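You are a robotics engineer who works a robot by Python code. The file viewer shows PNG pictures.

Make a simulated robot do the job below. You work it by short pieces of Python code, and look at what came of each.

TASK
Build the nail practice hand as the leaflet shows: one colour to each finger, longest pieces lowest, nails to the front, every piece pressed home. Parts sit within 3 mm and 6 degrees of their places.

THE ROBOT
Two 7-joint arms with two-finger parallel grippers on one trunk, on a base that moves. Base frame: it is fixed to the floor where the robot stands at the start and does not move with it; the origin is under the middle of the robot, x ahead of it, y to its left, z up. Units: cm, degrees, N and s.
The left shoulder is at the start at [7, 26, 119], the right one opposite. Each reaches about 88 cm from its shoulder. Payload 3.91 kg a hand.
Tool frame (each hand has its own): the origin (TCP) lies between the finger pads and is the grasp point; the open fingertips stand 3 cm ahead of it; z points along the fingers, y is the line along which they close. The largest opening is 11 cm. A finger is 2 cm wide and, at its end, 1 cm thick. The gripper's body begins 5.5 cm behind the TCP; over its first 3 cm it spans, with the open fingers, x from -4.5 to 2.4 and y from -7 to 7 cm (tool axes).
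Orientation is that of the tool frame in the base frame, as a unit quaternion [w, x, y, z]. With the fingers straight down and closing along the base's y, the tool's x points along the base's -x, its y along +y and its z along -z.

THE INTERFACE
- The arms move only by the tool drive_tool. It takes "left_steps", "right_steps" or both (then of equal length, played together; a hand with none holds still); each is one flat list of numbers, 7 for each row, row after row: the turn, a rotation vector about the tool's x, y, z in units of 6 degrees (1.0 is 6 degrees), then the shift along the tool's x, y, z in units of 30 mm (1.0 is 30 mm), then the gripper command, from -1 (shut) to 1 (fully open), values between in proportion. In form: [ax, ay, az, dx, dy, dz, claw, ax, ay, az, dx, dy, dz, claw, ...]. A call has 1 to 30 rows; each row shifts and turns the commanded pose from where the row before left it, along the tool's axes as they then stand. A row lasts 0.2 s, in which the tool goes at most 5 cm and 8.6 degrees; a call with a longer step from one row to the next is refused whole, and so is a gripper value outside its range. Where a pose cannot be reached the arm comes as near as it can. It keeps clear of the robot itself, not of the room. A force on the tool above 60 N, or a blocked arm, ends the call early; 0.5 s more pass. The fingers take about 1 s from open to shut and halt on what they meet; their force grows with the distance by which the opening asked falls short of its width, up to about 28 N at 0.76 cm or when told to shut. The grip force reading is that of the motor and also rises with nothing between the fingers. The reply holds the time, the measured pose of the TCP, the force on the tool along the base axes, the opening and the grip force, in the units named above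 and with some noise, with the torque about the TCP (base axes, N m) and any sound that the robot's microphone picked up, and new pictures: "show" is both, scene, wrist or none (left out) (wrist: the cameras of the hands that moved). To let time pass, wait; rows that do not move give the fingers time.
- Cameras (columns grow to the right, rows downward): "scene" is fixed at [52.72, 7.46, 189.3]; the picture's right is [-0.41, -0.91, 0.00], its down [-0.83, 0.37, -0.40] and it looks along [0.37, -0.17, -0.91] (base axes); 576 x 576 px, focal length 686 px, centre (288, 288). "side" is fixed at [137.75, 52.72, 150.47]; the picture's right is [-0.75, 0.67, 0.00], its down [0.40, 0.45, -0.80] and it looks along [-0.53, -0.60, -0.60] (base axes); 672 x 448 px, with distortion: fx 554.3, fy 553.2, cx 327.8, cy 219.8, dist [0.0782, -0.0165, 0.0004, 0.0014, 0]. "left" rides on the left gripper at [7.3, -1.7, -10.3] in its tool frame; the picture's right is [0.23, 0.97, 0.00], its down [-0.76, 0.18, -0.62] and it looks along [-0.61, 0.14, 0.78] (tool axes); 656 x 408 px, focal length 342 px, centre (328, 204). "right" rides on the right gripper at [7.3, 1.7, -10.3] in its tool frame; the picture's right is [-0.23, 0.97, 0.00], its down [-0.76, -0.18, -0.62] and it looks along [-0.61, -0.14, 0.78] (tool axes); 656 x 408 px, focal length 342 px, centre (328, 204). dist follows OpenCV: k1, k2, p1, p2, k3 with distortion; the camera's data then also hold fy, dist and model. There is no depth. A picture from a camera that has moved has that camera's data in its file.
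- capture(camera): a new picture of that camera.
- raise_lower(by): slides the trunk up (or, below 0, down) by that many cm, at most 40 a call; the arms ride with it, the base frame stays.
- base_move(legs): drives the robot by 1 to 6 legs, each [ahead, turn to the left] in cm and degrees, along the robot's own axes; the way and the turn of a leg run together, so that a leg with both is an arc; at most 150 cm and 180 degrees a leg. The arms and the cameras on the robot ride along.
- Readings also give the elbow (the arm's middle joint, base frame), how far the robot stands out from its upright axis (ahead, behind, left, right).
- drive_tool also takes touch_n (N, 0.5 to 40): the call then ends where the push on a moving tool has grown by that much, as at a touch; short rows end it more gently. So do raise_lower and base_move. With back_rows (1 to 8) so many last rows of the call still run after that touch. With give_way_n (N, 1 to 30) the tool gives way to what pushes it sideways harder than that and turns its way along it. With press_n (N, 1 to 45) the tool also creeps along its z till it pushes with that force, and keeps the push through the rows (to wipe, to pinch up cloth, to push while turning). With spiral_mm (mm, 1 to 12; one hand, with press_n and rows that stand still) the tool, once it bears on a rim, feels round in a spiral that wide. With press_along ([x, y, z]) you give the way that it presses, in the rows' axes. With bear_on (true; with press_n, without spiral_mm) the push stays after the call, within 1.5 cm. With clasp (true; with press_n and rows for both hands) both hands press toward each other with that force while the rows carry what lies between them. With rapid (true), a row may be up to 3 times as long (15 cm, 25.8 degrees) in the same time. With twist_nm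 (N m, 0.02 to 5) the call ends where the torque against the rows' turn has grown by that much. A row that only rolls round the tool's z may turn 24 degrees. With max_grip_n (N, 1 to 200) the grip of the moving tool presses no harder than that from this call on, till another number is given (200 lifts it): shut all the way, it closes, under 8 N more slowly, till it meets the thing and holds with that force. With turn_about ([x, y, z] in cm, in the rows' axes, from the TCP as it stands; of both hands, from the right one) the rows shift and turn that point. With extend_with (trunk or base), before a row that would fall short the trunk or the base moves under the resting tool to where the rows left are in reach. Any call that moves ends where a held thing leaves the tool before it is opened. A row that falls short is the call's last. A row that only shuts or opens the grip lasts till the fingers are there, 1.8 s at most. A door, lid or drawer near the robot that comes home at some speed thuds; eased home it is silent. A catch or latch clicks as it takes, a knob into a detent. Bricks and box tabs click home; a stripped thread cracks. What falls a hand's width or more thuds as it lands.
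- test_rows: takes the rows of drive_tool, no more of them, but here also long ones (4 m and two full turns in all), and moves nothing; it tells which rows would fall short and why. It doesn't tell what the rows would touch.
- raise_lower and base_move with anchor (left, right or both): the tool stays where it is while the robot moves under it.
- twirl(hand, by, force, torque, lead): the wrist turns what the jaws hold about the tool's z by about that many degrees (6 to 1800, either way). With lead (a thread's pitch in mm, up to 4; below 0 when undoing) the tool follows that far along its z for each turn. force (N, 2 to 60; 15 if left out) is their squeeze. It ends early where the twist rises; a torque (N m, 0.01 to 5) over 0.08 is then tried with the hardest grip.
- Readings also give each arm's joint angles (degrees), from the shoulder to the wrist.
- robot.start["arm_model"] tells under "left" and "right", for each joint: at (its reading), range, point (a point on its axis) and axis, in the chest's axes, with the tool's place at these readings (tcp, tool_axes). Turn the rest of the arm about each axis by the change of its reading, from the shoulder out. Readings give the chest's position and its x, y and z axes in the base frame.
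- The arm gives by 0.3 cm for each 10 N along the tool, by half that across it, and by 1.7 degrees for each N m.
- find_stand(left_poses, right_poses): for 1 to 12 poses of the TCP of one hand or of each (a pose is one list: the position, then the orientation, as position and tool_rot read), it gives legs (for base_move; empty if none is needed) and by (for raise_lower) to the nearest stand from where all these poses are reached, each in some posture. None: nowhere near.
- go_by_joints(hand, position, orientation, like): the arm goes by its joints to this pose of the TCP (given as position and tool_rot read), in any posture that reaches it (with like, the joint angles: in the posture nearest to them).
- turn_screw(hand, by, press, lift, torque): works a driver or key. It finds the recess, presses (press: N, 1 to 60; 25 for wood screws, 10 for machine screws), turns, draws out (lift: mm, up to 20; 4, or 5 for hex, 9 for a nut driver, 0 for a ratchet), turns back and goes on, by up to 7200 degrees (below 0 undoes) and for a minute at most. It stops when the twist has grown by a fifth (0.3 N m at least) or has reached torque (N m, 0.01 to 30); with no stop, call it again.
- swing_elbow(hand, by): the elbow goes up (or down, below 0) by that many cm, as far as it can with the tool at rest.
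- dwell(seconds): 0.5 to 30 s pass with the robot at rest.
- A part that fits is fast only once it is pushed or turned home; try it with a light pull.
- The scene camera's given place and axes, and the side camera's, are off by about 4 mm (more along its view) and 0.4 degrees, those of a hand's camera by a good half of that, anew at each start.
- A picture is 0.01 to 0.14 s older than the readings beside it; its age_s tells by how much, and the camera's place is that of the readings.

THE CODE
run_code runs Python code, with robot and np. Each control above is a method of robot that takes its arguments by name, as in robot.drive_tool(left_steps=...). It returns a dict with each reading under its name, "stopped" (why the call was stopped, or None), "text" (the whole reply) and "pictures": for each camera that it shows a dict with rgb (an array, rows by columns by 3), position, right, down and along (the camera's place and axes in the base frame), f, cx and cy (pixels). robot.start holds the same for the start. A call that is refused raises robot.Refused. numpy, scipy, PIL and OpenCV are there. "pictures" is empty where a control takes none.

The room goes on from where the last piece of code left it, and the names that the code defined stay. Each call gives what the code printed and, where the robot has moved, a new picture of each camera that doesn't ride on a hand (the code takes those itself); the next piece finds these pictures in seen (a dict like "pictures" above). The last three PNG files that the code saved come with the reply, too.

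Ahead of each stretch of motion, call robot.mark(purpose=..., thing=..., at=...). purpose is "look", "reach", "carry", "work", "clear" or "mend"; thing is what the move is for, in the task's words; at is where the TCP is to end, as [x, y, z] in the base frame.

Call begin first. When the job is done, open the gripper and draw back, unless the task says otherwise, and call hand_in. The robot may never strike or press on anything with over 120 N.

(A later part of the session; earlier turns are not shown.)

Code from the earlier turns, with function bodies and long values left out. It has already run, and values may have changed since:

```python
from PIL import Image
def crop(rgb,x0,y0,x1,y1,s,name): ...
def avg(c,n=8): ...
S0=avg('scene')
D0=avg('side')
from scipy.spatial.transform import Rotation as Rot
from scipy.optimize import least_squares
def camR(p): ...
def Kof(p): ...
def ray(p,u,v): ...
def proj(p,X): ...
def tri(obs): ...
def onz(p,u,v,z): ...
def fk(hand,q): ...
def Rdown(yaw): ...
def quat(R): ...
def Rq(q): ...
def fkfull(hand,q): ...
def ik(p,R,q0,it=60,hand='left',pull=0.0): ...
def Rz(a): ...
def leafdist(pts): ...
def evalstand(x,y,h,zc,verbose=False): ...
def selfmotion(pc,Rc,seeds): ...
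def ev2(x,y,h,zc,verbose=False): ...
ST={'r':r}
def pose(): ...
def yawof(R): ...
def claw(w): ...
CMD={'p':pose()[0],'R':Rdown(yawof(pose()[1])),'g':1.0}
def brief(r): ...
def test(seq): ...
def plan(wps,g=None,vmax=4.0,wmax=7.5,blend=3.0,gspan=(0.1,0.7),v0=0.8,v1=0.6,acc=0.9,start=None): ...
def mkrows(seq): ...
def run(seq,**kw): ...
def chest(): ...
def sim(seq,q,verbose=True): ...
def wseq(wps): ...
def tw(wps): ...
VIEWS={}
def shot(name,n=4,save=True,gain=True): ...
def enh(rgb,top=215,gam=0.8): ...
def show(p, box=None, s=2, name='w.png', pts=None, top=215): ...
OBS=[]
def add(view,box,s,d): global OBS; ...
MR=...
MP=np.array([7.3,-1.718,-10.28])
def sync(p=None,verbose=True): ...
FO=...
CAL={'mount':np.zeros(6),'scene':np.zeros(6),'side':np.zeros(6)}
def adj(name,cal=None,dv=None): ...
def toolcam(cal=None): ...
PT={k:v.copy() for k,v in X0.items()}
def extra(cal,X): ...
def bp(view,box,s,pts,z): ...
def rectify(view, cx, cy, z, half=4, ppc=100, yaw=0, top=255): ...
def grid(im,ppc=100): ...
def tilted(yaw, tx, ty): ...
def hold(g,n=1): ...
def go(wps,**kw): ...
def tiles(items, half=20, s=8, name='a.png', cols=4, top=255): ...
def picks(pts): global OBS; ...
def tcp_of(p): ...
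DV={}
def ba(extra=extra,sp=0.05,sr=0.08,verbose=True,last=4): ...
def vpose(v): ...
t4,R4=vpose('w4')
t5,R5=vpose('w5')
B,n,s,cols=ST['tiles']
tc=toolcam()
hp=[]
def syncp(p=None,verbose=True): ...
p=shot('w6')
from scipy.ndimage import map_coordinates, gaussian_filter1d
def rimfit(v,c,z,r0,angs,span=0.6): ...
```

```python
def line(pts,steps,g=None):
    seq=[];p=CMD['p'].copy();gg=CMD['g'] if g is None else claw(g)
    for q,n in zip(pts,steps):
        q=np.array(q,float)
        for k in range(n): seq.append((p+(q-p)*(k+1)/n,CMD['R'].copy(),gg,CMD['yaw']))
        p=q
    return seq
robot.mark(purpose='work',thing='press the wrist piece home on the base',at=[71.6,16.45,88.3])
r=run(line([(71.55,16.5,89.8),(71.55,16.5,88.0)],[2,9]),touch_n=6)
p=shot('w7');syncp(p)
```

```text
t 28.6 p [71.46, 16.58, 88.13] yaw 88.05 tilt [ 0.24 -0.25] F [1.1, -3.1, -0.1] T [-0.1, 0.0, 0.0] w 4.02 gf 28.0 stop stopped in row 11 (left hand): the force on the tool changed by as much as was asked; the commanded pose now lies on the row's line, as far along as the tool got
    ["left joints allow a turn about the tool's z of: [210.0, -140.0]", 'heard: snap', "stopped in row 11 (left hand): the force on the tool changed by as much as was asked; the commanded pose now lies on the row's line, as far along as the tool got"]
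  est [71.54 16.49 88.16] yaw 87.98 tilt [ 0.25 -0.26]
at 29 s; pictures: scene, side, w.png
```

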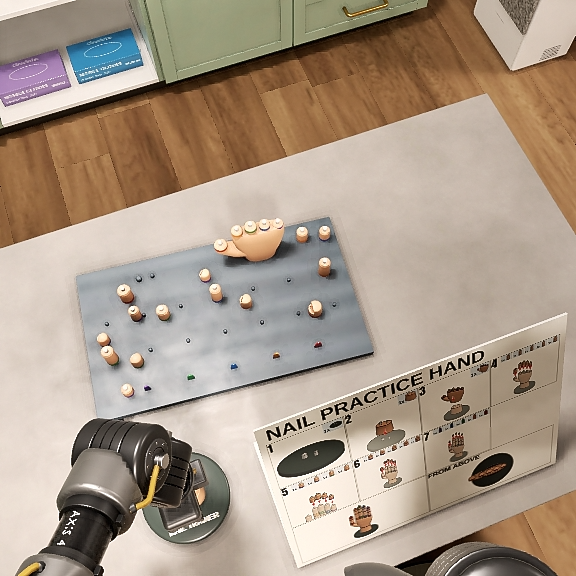

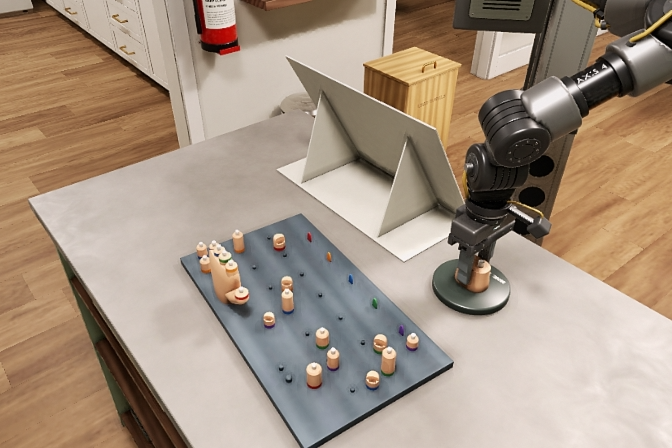

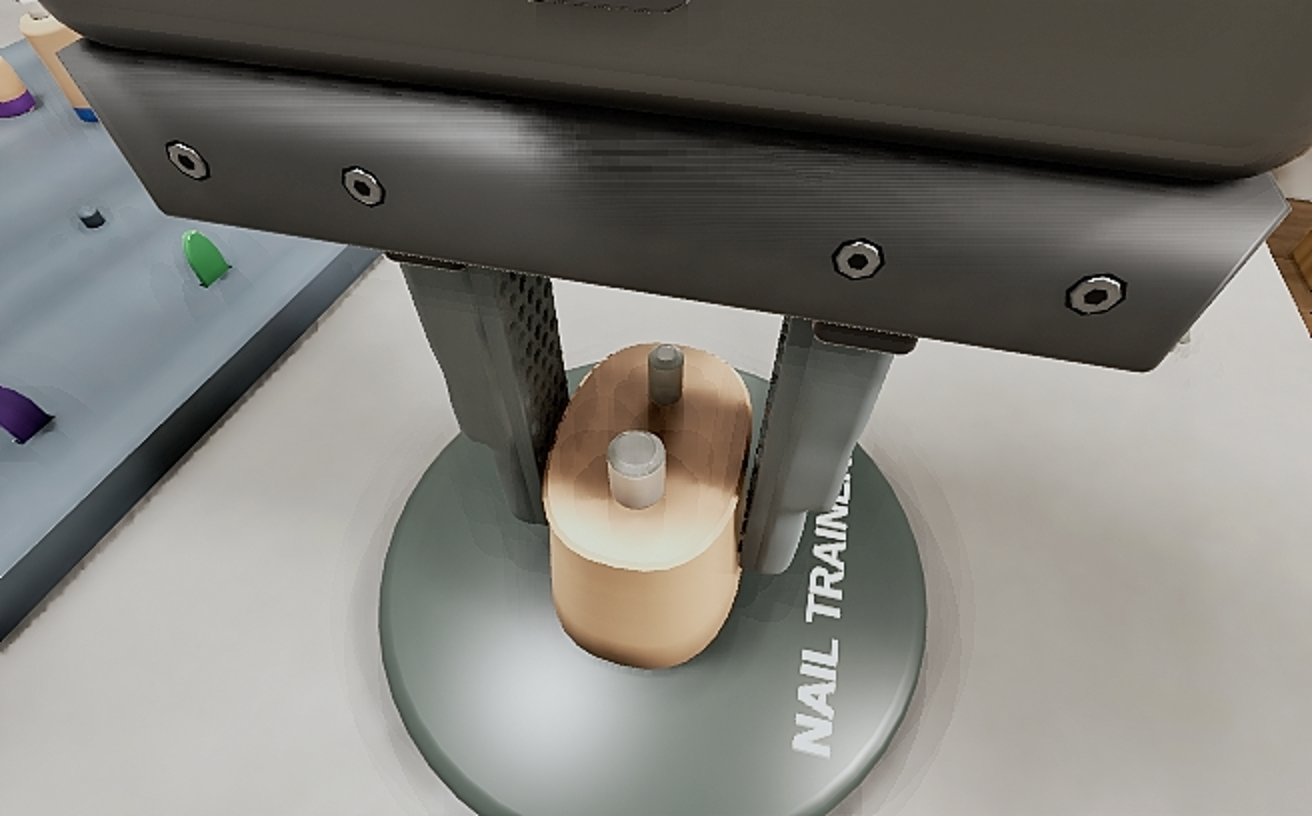

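```python
x,y,z=CMD['p']
r=run(line([(x,y-0.03,z-0.5)],[3])+[(np.array([x,y-0.03,z-0.5]),CMD['R'],CMD['g'],CMD['yaw'])]*2)
p=shot('w8',save=False);cmdz=CMD['p'].copy();syncp(p)
for v in ['w7','w8']: print(v,rimfit(v,np.array([71.62,16.43]),83.3,6.5,range(-60,241,5)),vpose(v)[0])
for k in ['pRed','pOrg','pGrn','pBlu','pPur']: print(k,PT[k])
crop(D0['rgb'],180,220,270,320,10,'a.png')
crop(S0['rgb'],205,205,295,270,12,'b.png')
```

```text
t 29.7 p [71.46, 16.57, 88.13] yaw 88.05 tilt [ 0.32 -0.17] F [2.0, -0.7, 14.9] T [-0.02, 0.12, -0.03] w 4.02 gf 27.6 stop None
    ["left joints allow a turn about the tool's z of: [210.0, -140.0]"]
  est [71.54 16.48 88.16] yaw 87.98 tilt [ 0.28 -0.22]
w7 (array([71.56, 16.62,  6.46]), 37, np.float64(0.007347184293551301)) [71.54 16.49 88.16]
w8 (array([71.56, 16.61,  6.46]), 37, np.float64(0.0061724476178168786)) [71.54 16.48 88.16]
pRed [105.72  -3.17  89.74]
pOrg [105.22  -6.14  93.08]
pGrn [104.85  -8.31  93.54]
pBlu [104.49 -10.57  93.18]
pPur [104.13 -12.82  92.47]
at 30 s; pictures: scene, side, a.png, b.png
```

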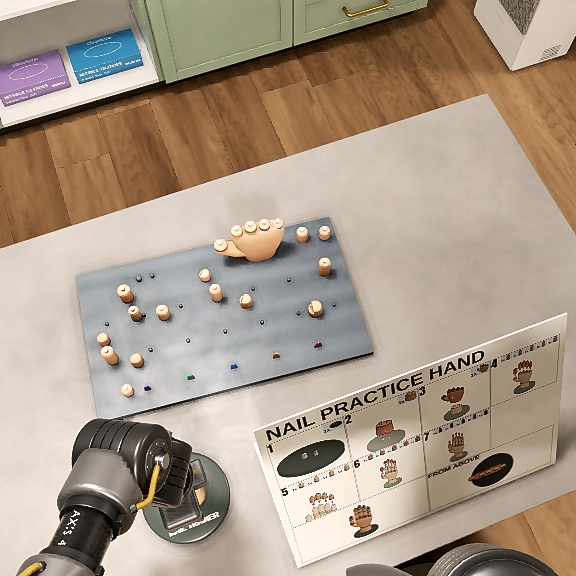

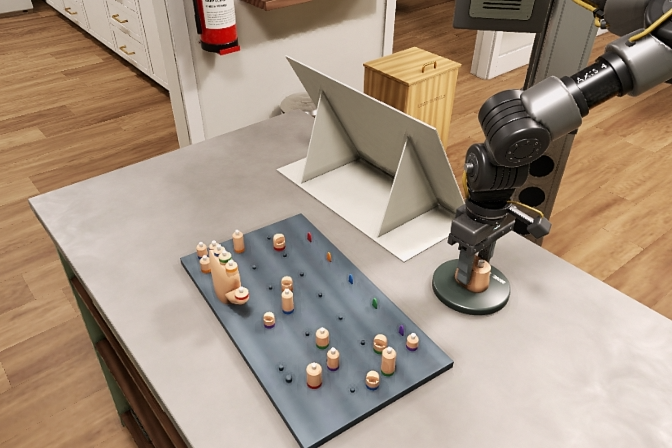

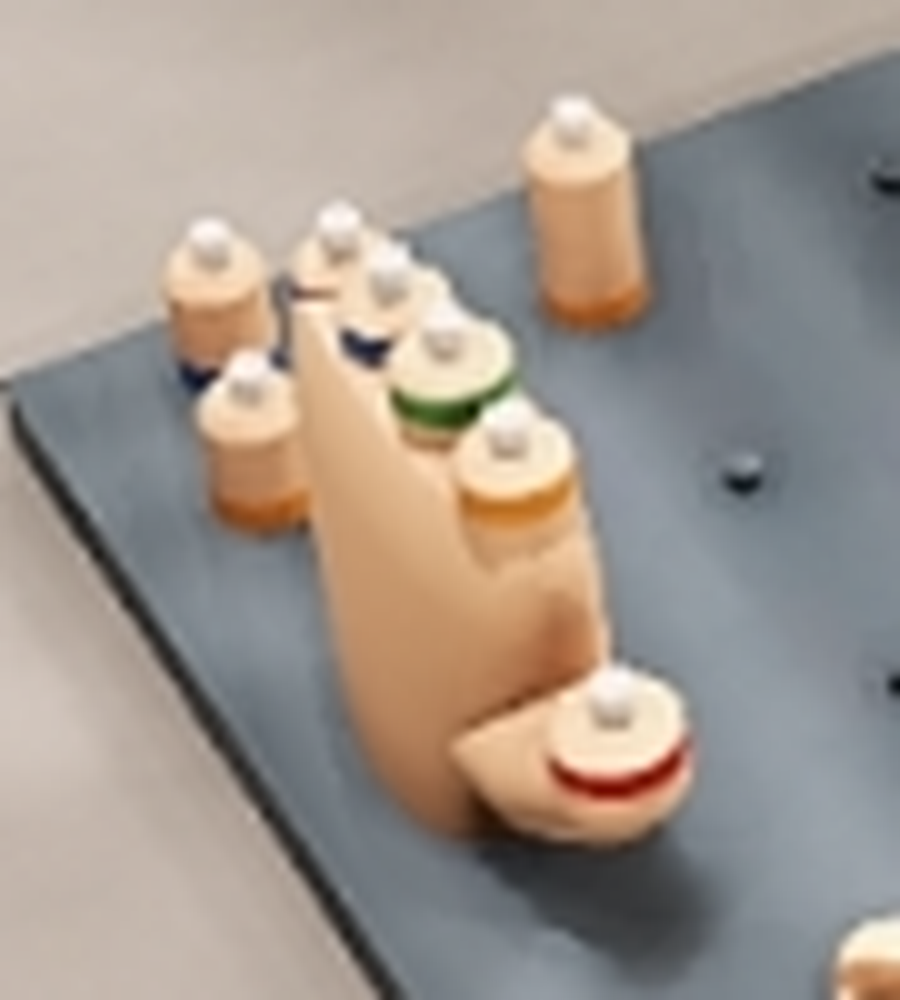

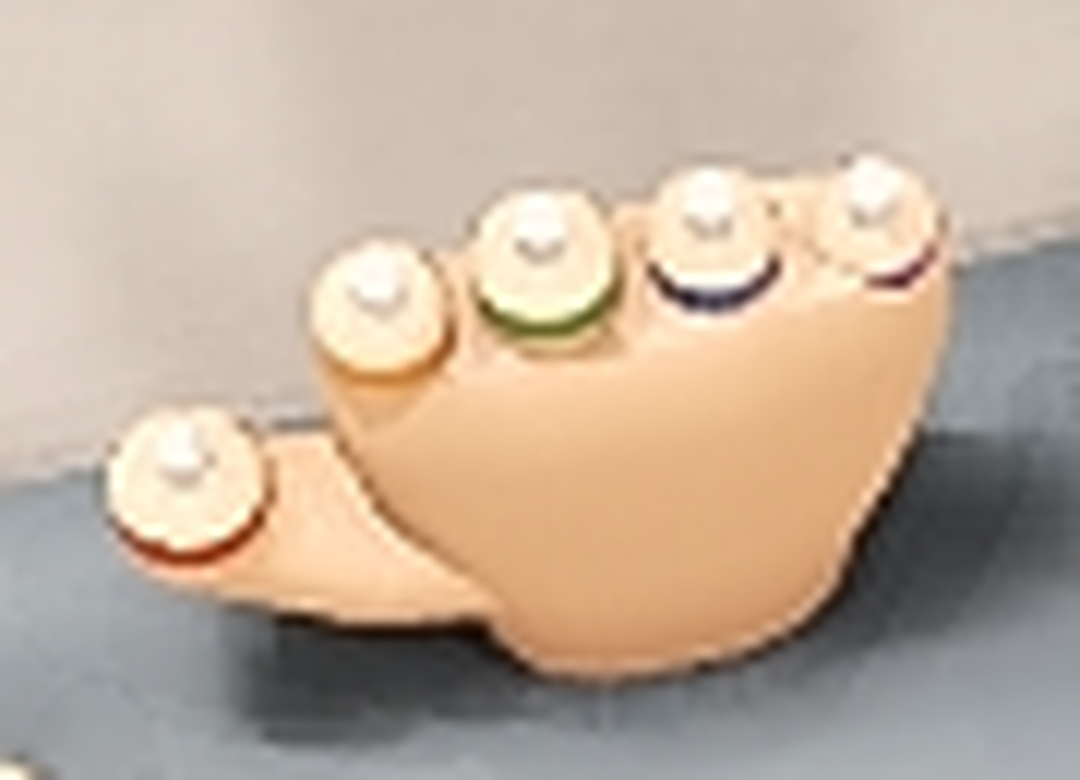

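```python
CMD['p']=cmdz.copy()
pc=(PT['pGrn']+PT['pBlu'])/2
ims=[grid(rectify(v,pc[0],pc[1],83.3,half=7,ppc=50,yaw=-9.2),50) for v in ['scene','side','leaf','w3']]
Image.fromarray(np.vstack([np.hstack(ims[:2]),np.hstack(ims[2:])])).save('a.png')
print((PT['e1']+PT['e2'])/2,pc, np.linalg.norm((PT['e1']-PT['e2'])[:2]))
```

```text
[107.86  10.11  83.9 ] [104.67  -9.44  93.36] 2.2819777719863357
at 30 s; pictures: a.png
```

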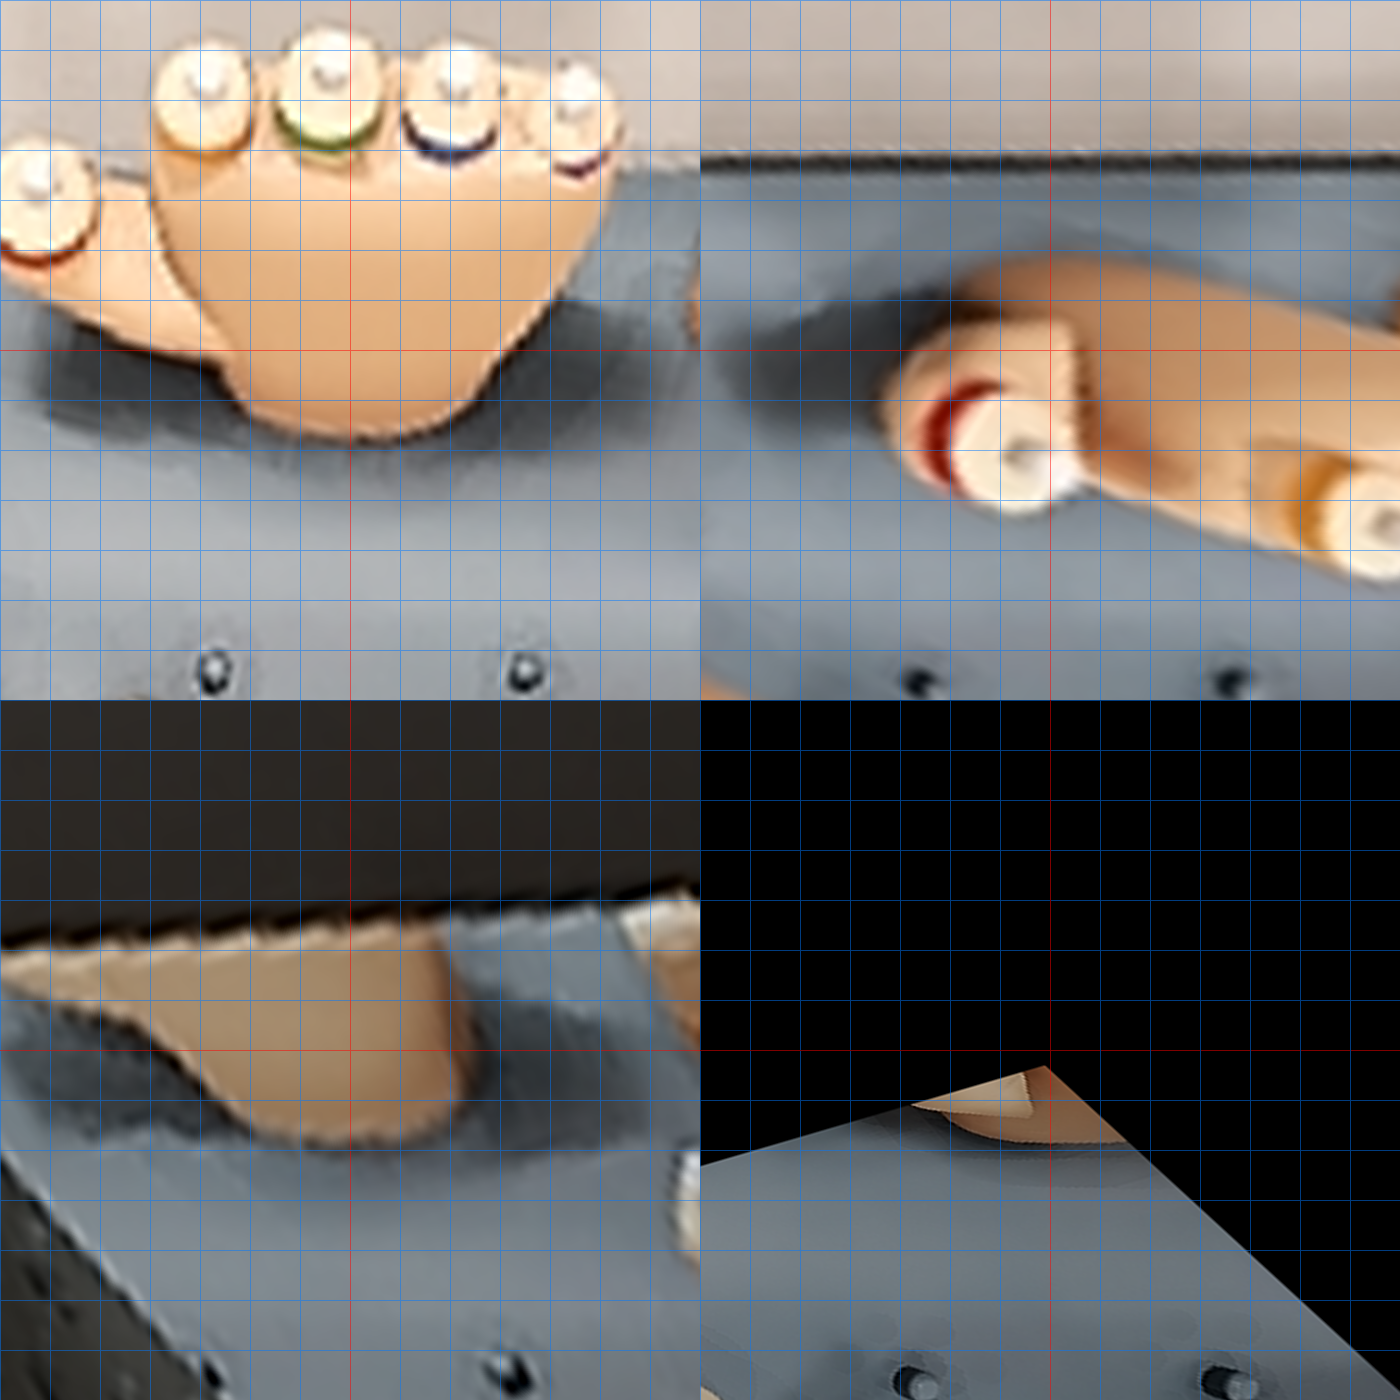

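```python
def release(w,relief=0.0):
    seq=[]
    if relief: 
        p=CMD['p']+[0,0,relief];seq.append((p,CMD['R'].copy(),CMD['g'],CMD['yaw']))
    else: p=CMD['p'].copy()
    seq.append((p,CMD['R'].copy(),claw(w),CMD['yaw']))
    return seq
def planafter(pre,wps,**kw):
    g0=CMD['g'];CMD['g']=pre[-1][2]
    s=plan(wps,start=[*pre[-1][0],pre[-1][3]],**kw);CMD['g']=g0
    return s
def runchk(seq,**kw):
    t=robot.test_rows(left_steps=mkrows(seq))
    if 'every row' not in t['text']:
        print('NOT RUN',len(seq),t['text']); return None
    r=run(seq,**kw); print('  q',r['left_joint angles'],'chest',r['chest position'][2],'elbow',r['left_elbow']); return r
robot.mark(purpose='clear',thing='wrist piece',at=[71.55,16.5,93])
pre=release(5.6,0.45);x,y,z=pre[-1][0]
r=run(pre)
robot.mark(purpose='reach',thing='palm',at=[104.67,-9.44,90])
r=go([(x,y,95,447.9),(85,12,98.5,445),(104.67,-9.44,99,440.8),(104.67,-9.44,97,440.8)],blend=[3,8,1.8],g=5.6)
p=shot('p1');syncp(p)
tiles([('p1',k,PT[k]) for k in ['pRed','pOrg','pGrn','pBlu','pPur','orgM','bluM','orgL','e9','e7']],cols=5,half=18)
```

```text
t 30.6 p [71.49, 16.66, 88.07] yaw 87.89 tilt [-0.24 -0.08] F [0.0, 0.7, 0.2] T [-0.03, -0.04, 0.02] w 5.62 gf 0.1 stop None
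    ["left joints allow a turn about the tool's z of: [210.0, -140.0]"]
t 34.4 p [104.63, -9.23, 96.91] yaw 81.08 tilt [-0.24  0.1 ] F [0.2, 0.5, 0.2] T [-0.01, 0.02, 0.04] w 5.62 gf 0.1 stop None
    ["left joints allow a turn about the tool's z of: [210.0, -150.0]"]
  q [87.8, 66.4, -109.1, 46.1, -74.0, 13.8, 27.8] chest 130.7 elbow [83.07, -1.07, 129.12]
  est [104.64  -9.26  96.94] yaw 80.93 tilt [-0.18  0.09]
at 34 s; pictures: scene, side, w.png, a.png
```

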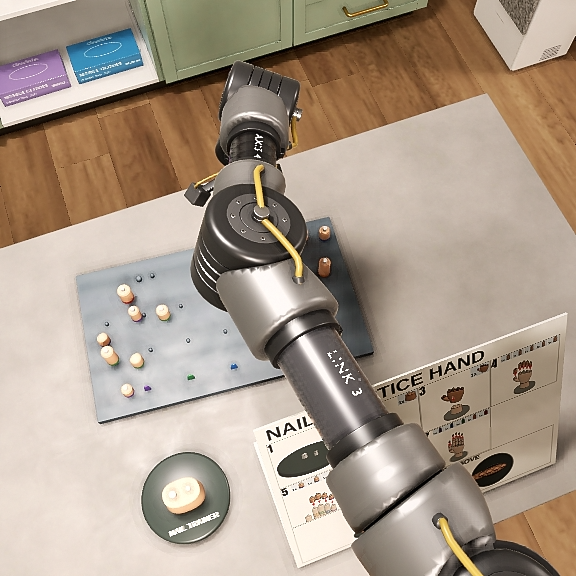

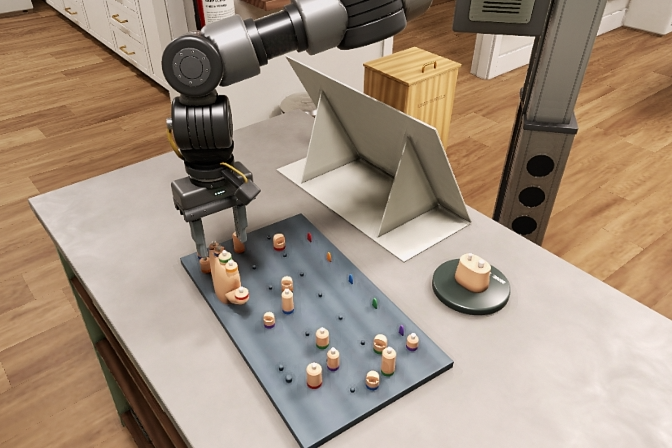

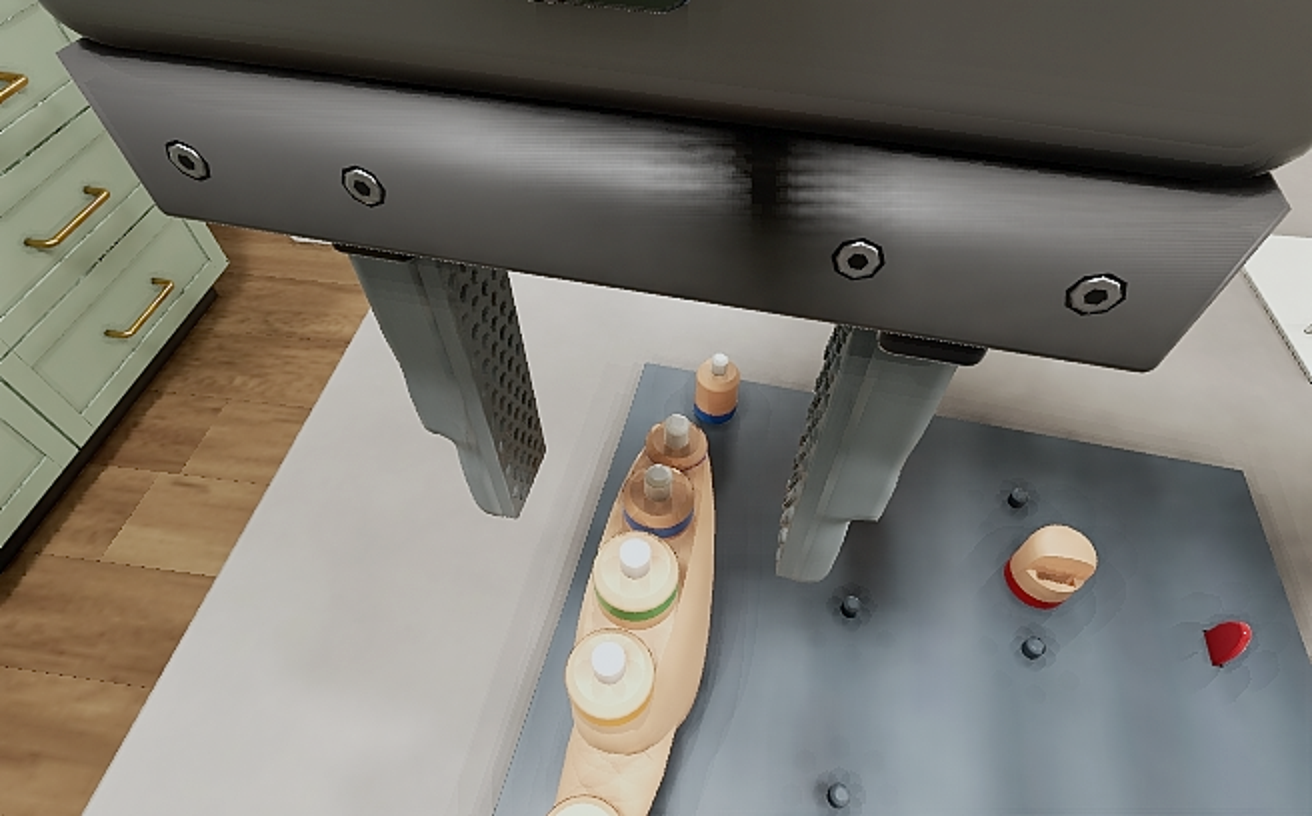

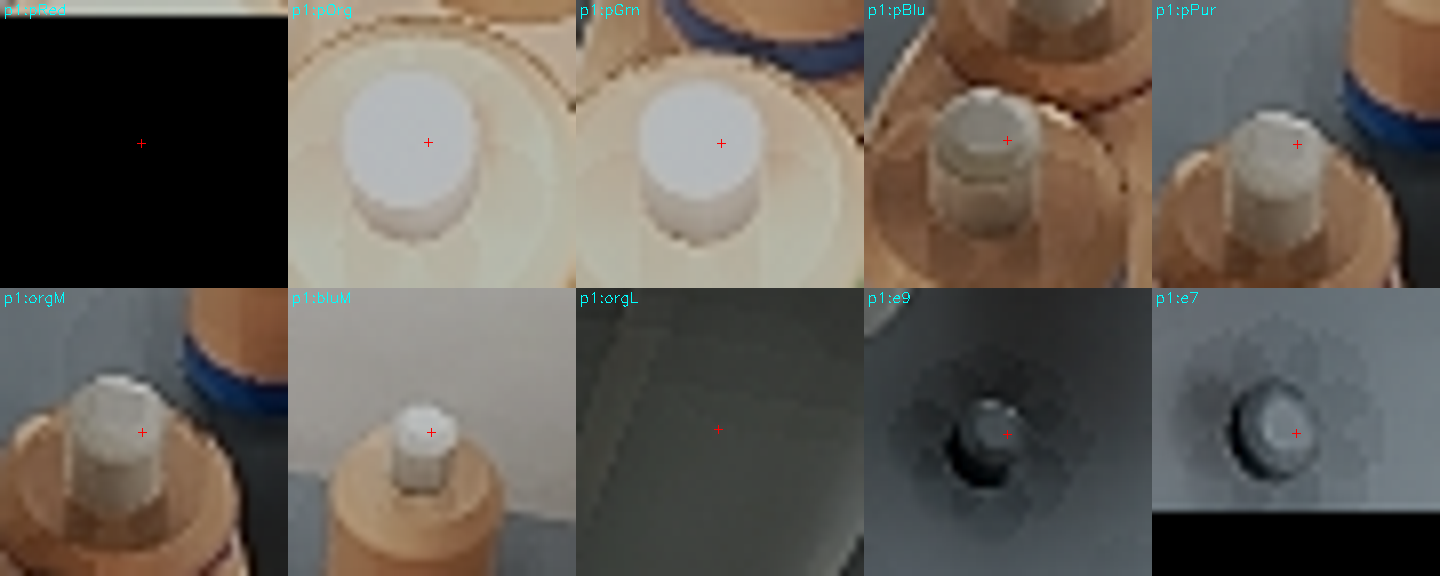

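```python
picks([(410,138),(701,137),(986,132),(1276,152),(426,428),(996,424),(1280,426)])
ba(last=1)
t,R=vpose('p1');print(t)
G=np.array([PT[k] for k in ['pRed','pOrg','pGrn','pBlu','pPur']]);print(G)
d=G[1,:2]-G[4,:2];yawp=np.degrees(np.arctan2(d[1],d[0]));c=(G[2]+G[3])/2;print(yawp,c,G[1:].mean(0))
CMD['p']=t.copy()
seq=plan([(c[0],c[1],95.5,360+yawp),(c[0],c[1],90.0,360+yawp)],blend=1,vmax=2,g=5.0,gspan=(0.3,0.9))
seq=seq+[(seq[-1][0],seq[-1][1],-1.0,seq[-1][3])]
r=runchk(seq)
p=shot('p2');syncp(p)
tiles([('p2',k,PT[k]) for k in ['pRed','pOrg','pGrn','pBlu','pPur','e10','e8','e9','e7']],cols=5,half=18)
```

```text
p1 rms 0.10 [] [-0.05  0.01  0.01  0.02  0.01  0.  ]
scene rms 0.22 [] 
side rms 0.17 [] 
{'mount': array([ 0.29, -0.15, -0.03, -0.  ,  0.12,  0.21]), 'scene': array([ 0.74,  0.17, -0.2 , -0.11,  0.12, -0.26]), 'side': array([-0.1 ,  0.25,  0.33, -0.13,  0.29,  0.11])}
[104.59  -9.25  96.95]
[[105.77  -3.17  89.74]
 [105.26  -6.12  93.09]
 [104.91  -8.31  93.55]
 [104.56 -10.58  93.2 ]
 [104.21 -12.79  92.42]]
81.06046376821617 [104.73  -9.45  93.38] [104.74  -9.45  93.06]
t 36.7 p [104.85, -9.54, 90.04] yaw 81.08 tilt [-0.01 -0.16] F [-0.3, -0.3, 0.6] T [0.06, -0.02, -0.01] w 3.21 gf 28.3 stop None
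    ["left joints allow a turn about the tool's z of: [220.0, -180.0]"]
  q [75.9, 61.2, -108.5, 37.6, -64.6, 19.5, 27.9] chest 130.7 elbow [82.83, -3.76, 124.68]
  est [104.9   -9.52  90.05] yaw 80.94 tilt [-0.09 -0.03]
at 37 s; pictures: scene, side, w.png, a.png
```

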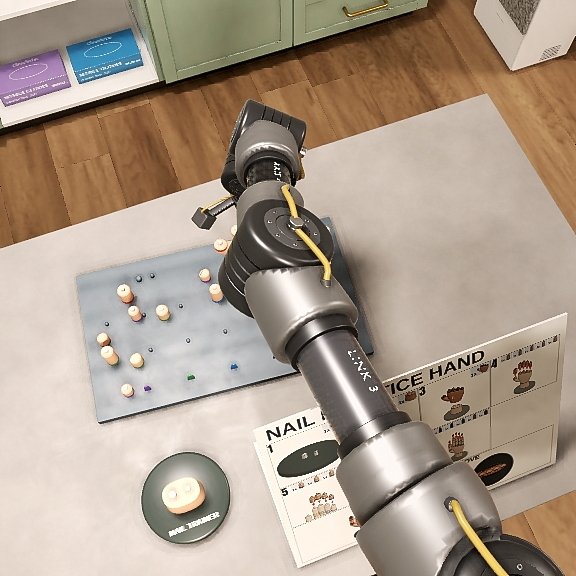

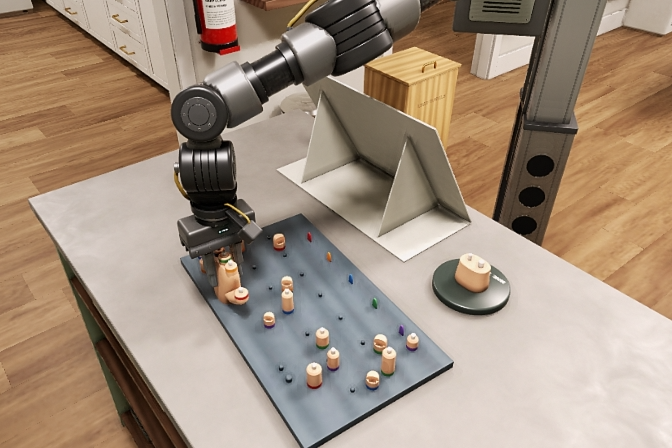

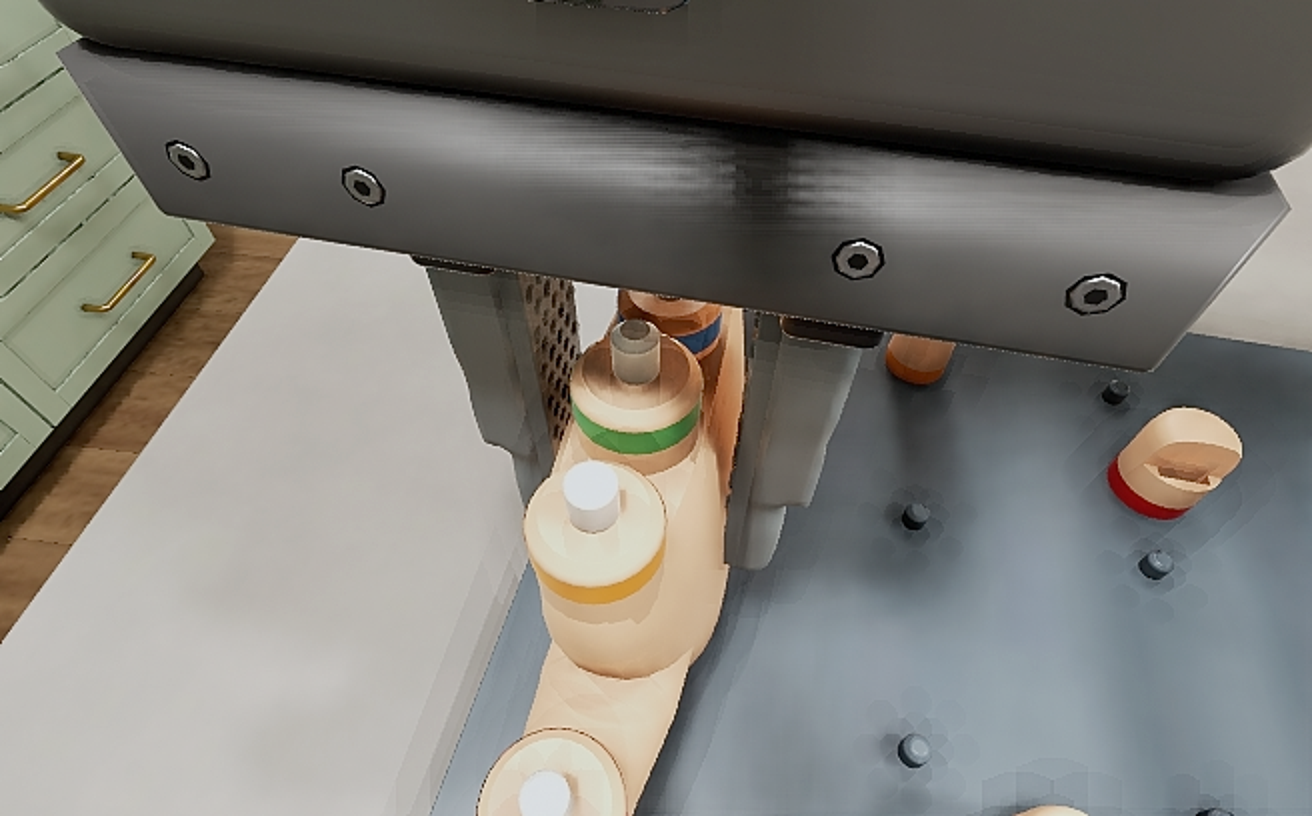

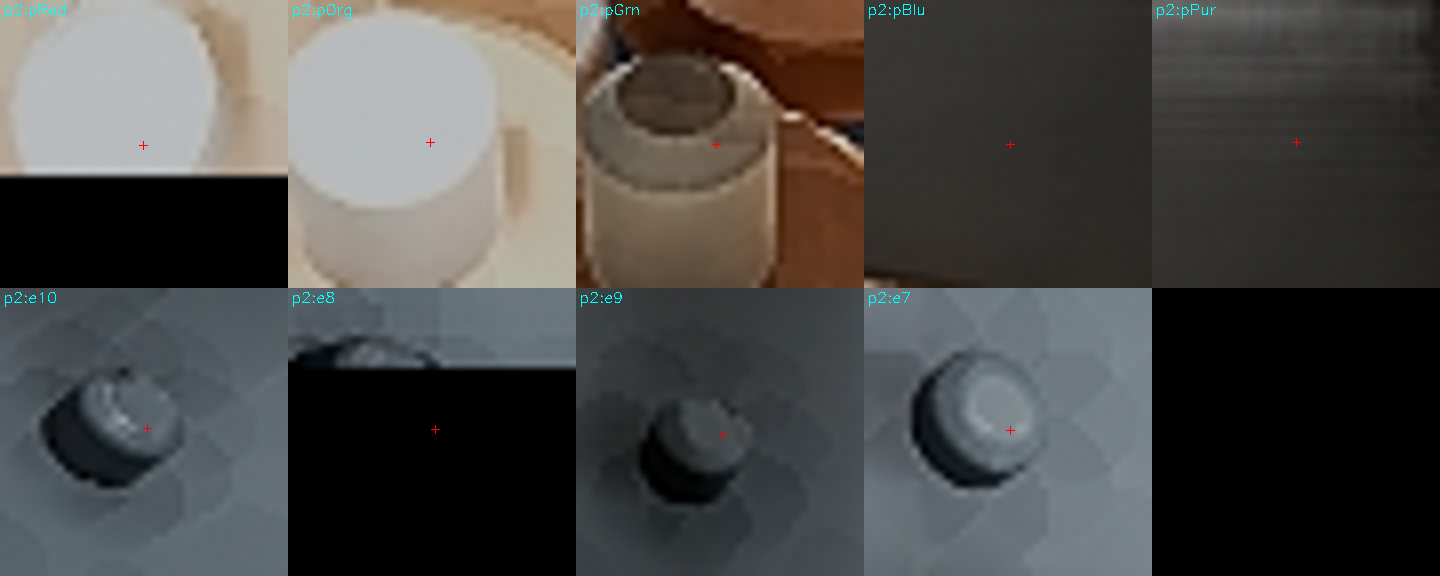

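```python
def tilepix(pts):
    B,n,s,cols=ST['tiles'];out={}
    for x,y in pts:
        i=int(y//n)*cols+int(x//n);v,k,x0,y0,hand=B[i];u,w=x0+(x%n)/s,y0+(y%n)/s
        out[k]=(656-u,408-w) if hand else (u,w)
    return out
hp=tilepix([(115,98),(391,110),(680,122)])
picks([(131,413),(706,433),(992,411)])
ba(last=1)
t,R=vpose('p2');print(t)
for k,(u,v) in hp.items(): print(k,R.T@(PT[k]-t),onz(toolcam(),u,v,t[2]-PT[k][2]))
CMD['p']=t.copy();x,y,z=t
robot.mark(purpose='carry',thing='palm onto the wrist piece',at=[71.56,16.55,94.4])
r=go([(x,y,97.5,CMD['yaw']),(86,11.5,98,446),(76.6,16.5,97.0,447.9)],blend=[3.5,8],v0=0.6)
p=shot('p3');syncp(p)
PT['WB']=np.array([71.6,17.68,88.8]);PT['WS']=np.array([71.52,15.4,88.8])
tiles([('p3',k,PT[k]) for k in ['WB','WS','purM','e5','grnM','e6','e4']],cols=4,half=20)
```

```text
p2 rms 0.18 [] [-0.04  0.05  0.01  0.01  0.01 -0.02]
scene rms 0.22 [] 
side rms 0.17 [] 
{'mount': array([ 0.32, -0.16, -0.06,  0.01,  0.12,  0.2 ]), 'scene': array([ 0.73,  0.17, -0.12, -0.11,  0.12, -0.25]), 'side': array([-0.02,  0.29,  0.37, -0.13,  0.27,  0.12])}
[104.85  -9.47  90.06]
pRed [ 6.36 -0.06  0.31] [6.32 0.   0.32]
pOrg [ 3.37 -0.1  -3.03] [ 3.33 -0.02 -3.03]
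pGrn [ 1.15 -0.1  -3.5 ] [ 1.11 -0.03 -3.49]
t 40.3 p [76.6, 16.41, 97.1] yaw 87.73 tilt [-0.33 -0.16] F [0.4, 0.2, -2.3] T [-0.02, -0.01, 0.0] w 3.21 gf 27.9 stop None
    ["left joints allow a turn about the tool's z of: [210.0, -130.0]"]
  q [76.1, 127.2, -104.7, 116.5, -63.1, -3.3, 40.0] chest 130.28 elbow [59.99, 28.82, 134.58]
  est [76.74 16.38 97.09] yaw 87.67 tilt [-0.26 -0.2 ]
at 40 s; pictures: scene, side, w.png, a.png
```

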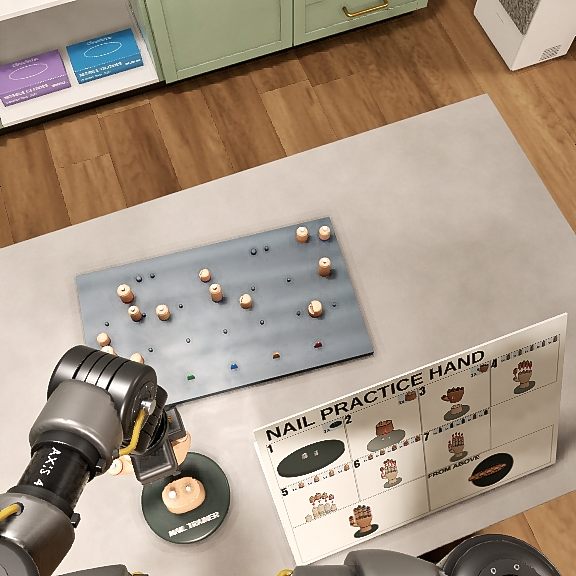

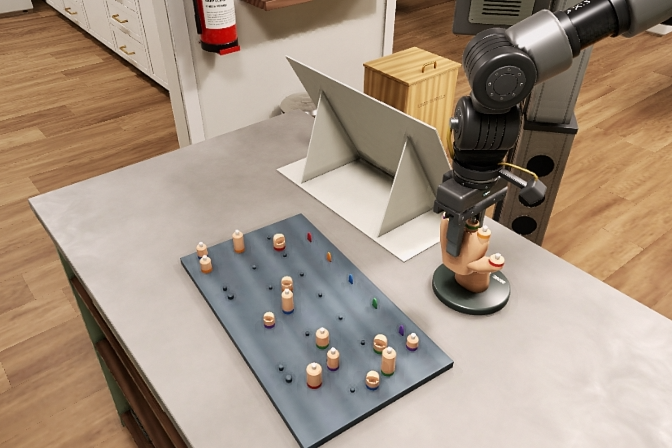

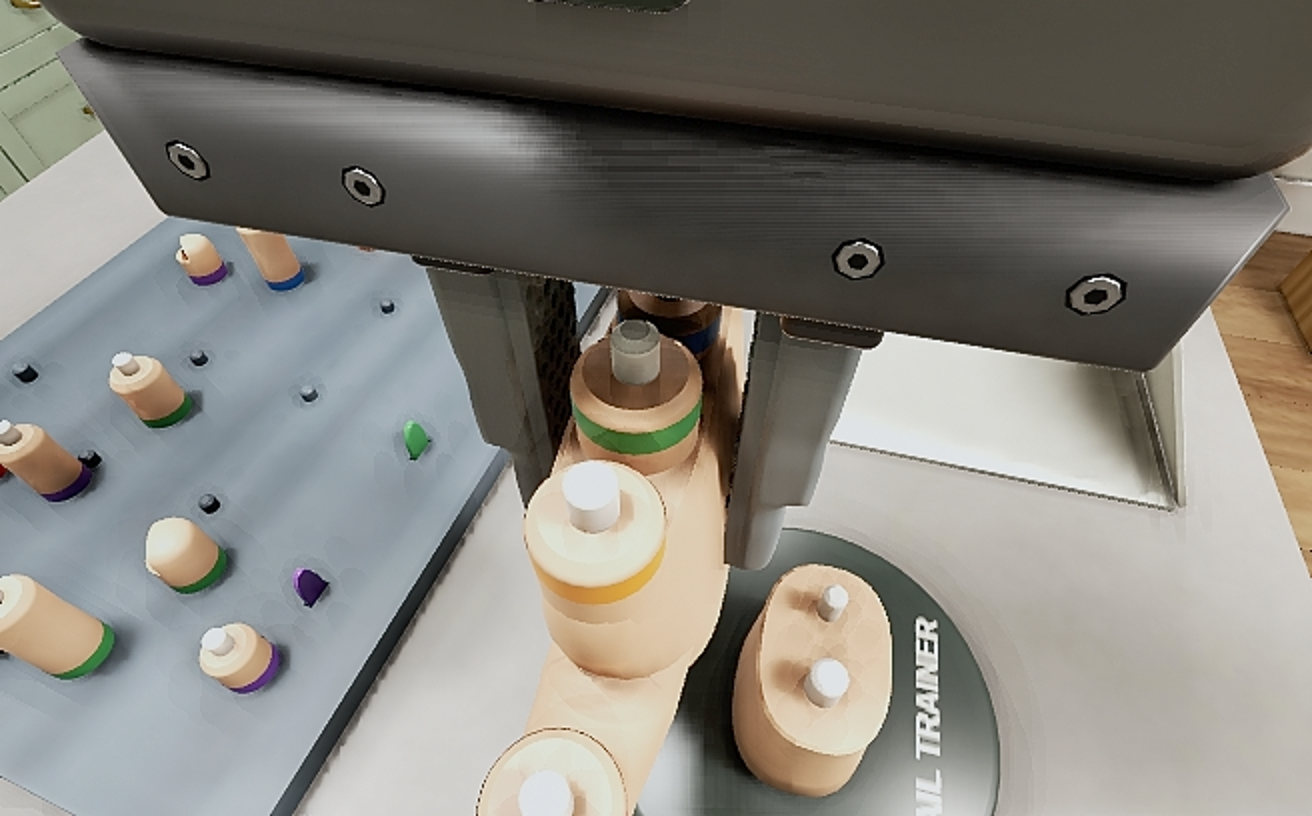

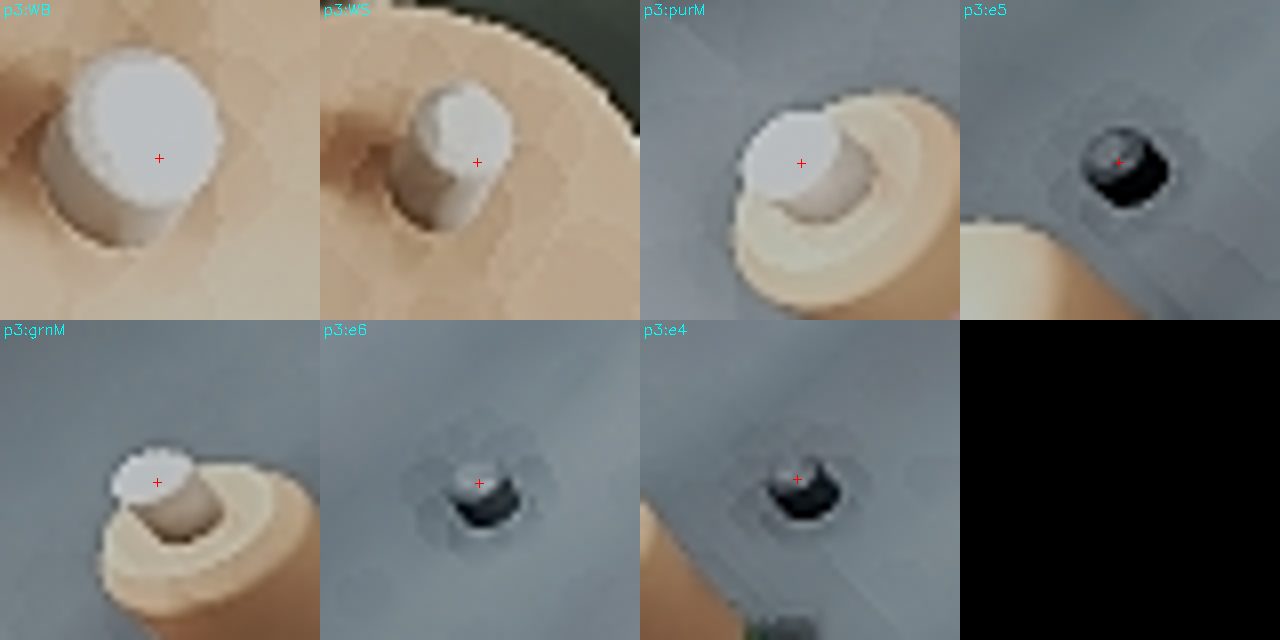

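```python
wp=tilepix([(143,128),(463,129)])
picks([(790,158),(1113,153),(153,476),(474,479),(793,475)])
ba(last=1)
t,R=vpose('p3');print(t)
def vcam(v): return adj(v,None,DV.get(v))
W=np.array([onz(vcam('p3'),*wp[k],88.82) for k in ['WB','WS']]);print(W,W.mean(0),np.linalg.norm(W[0]-W[1]),np.degrees(np.arctan2(*(W[0]-W[1])[1::-1])))
def rimfit(v,c,z,r0,angs,span=0.5):
    cam=vcam(v);g=VIEWS[v]['rgb'].astype(float).mean(2);P_=[]
    for a in angs:
        d=np.array([np.cos(np.radians(a)),np.sin(np.radians(a))]);rr=np.arange(r0-span,r0+span,0.01)
        X=np.c_[c+rr[:,None]*d,np.full(len(rr),z)];uv=proj(cam,X)-0.5
        if uv.min()<1 or uv[:,1].max()>406 or uv[:,0].max()>654: continue
        pv=map_coordinates(g,[uv[:,1],uv[:,0]],order=1)
        pr=gaussian_filter1d(pv,3,order=1);i=np.argmax(pr)
        if pr[i]>2 and pv[max(i-15,0)]<110: P_.append(X[i,:2])
    P_=np.array(P_)
    s=least_squares(lambda x:np.r_[np.linalg.norm(P_-x[:2],axis=1)-x[2],(x[2]-6.49)*2],[*c,r0],loss='cauchy',f_scale=0.04)
    return s.x,len(P_),np.median(abs(s.fun))
print(rimfit('p3',np.array([71.6,16.5]),83.3,6.5,range(0,360,4)))
print(rimfit('w7',np.array([71.6,16.5]),83.3,6.5,range(0,360,4)),vpose('w7')[0])
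print(rimfit('w5',np.array([71.6,16.5]),83.3,6.5,range(0,360,4)),PT['bB'],PT['bS'])
```

```text
p3 rms 0.15 [] [-0.04  0.   -0.03 -0.    0.03  0.04]
scene rms 0.22 [] 
side rms 0.18 [] 
{'mount': array([ 0.32, -0.15, -0.06,  0.  ,  0.13,  0.19]), 'scene': array([ 0.75,  0.17, -0.14, -0.12,  0.12, -0.24]), 'side': array([-0.02,  0.25,  0.37, -0.14,  0.27,  0.13])}
[76.7  16.38 97.07]
[[71.68 17.52 88.82]
 [71.59 15.19 88.82]] [71.64 16.35 88.82] 2.33874449880917 87.92284077614113
(array([71.63, 16.45,  6.49]), 28, np.float64(0.007566441602070206))
(array([71.55, 16.64,  6.48]), 50, np.float64(0.006846076635955711)) [71.54 16.49 88.16]
(array([71.65, 16.5 ,  6.53]), 37, np.float64(0.008565586703874306)) [71.68 17.61 84.69] [71.59 15.32 84.66]
at 40 s; pictures: none, as the robot has not moved
```

```python
CMD['p']=t.copy()
r=go([(71.64,16.40,97.0,447.8),(71.64,16.40,96.2,447.8)],blend=0.7,vmax=2)
p=shot('p4');syncp(p)
f=rimfit('p4',np.array([71.6,16.5]),83.3,6.5,range(0,360,4));print(f,vpose('p4')[0])
```

```text
t 41.7 p [71.57, 16.45, 96.07] yaw 87.73 tilt [-0.33 -0.16] F [-0.2, 0.0, -2.0] T [-0.02, 0.03, -0.02] w 3.21 gf 27.9 stop None
    ["left joints allow a turn about the tool's z of: [210.0, -130.0]"]
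  q [77.1, 131.8, -111.2, 123.8, -59.3, -8.9, 40.5] chest 130.94 elbow [56.83, 30.33, 135.04]
  est [71.59 16.42 96.11] yaw 87.62 tilt [-0.28 -0.13]
(array([71.61, 16.52,  6.52]), 37, np.float64(0.005033433489376016)) [71.59 16.42 96.11]
at 42 s; pictures: scene, side, w.png
```

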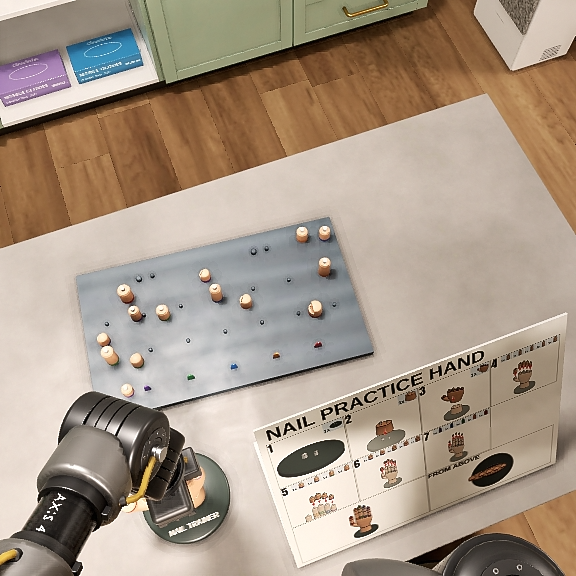

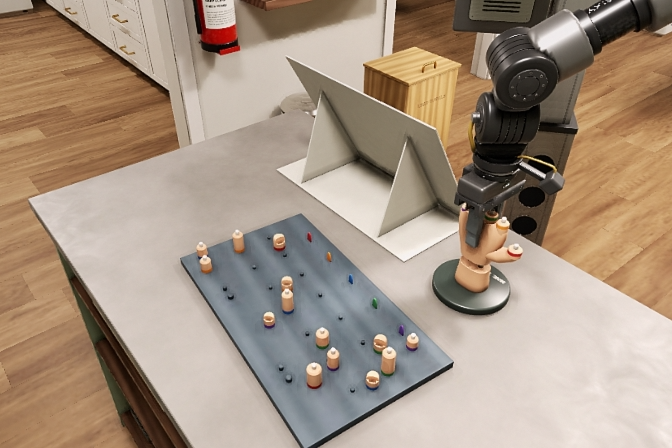

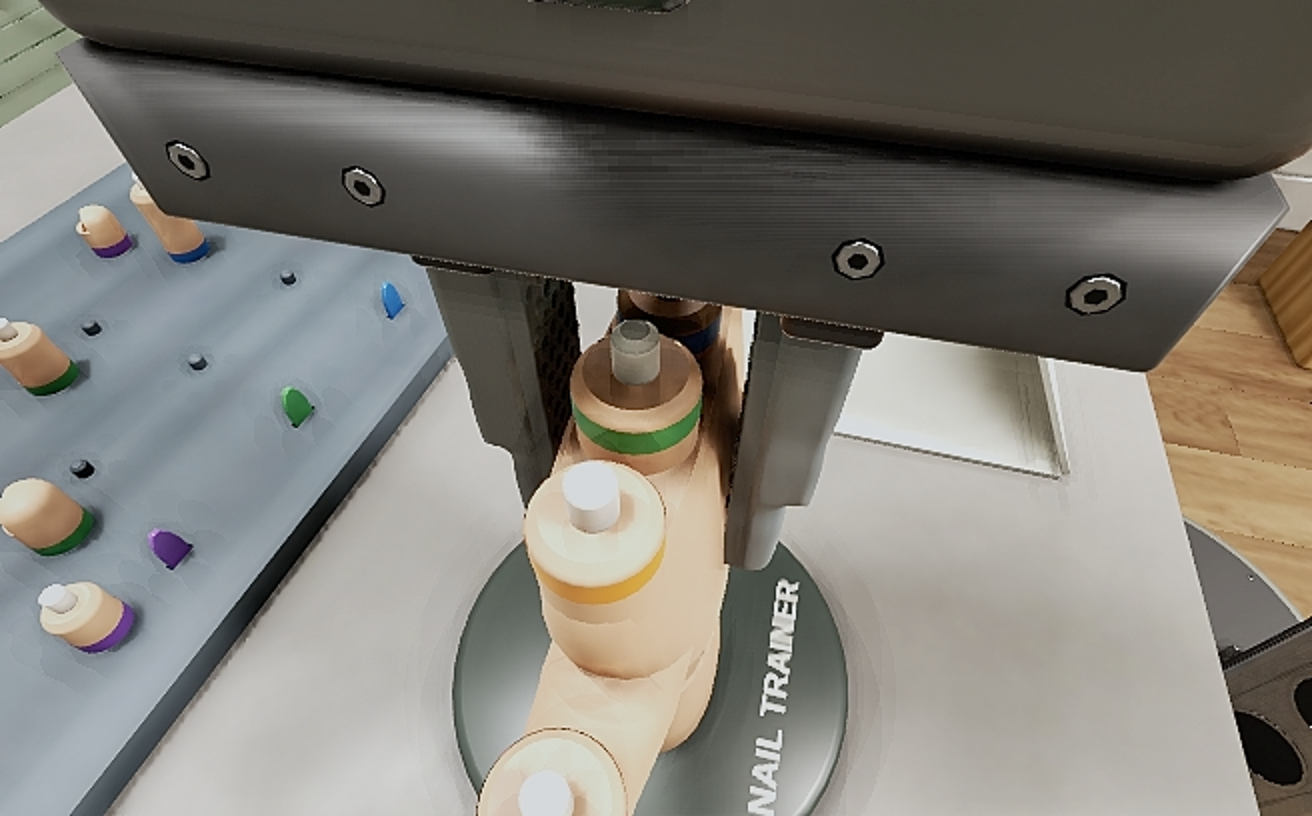

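```python
robot.mark(purpose='work',thing='press the palm home on the wrist piece',at=[71.63,16.46,94.4])
r=run(line([(71.63,16.46,95.85),(71.63,16.46,93.9)],[1,9]),touch_n=12)
p=shot('p5');syncp(p)
```

```text
t 44.3 p [71.61, 16.63, 94.6] yaw 87.73 tilt [0.08 0.08] F [-0.1, -0.2, 0.6] T [0.05, -0.01, 0.01] w 3.21 gf 27.6 stop stopped in row 10 (left hand): the force on the tool changed by as much as was asked; the commanded pose now lies on the row's line, as far along as the tool got
    ["left joints allow a turn about the tool's z of: [210.0, -130.0]", 'heard: snap, pop', "stopped in row 10 (left hand): the force on the tool changed by as much as was asked; the commanded pose now lies on the row's line, as far along as the tool got"]
  est [71.64 16.54 94.65] yaw 87.72 tilt [0.04 0.07]
at 44 s; pictures: scene, side, w.png
```

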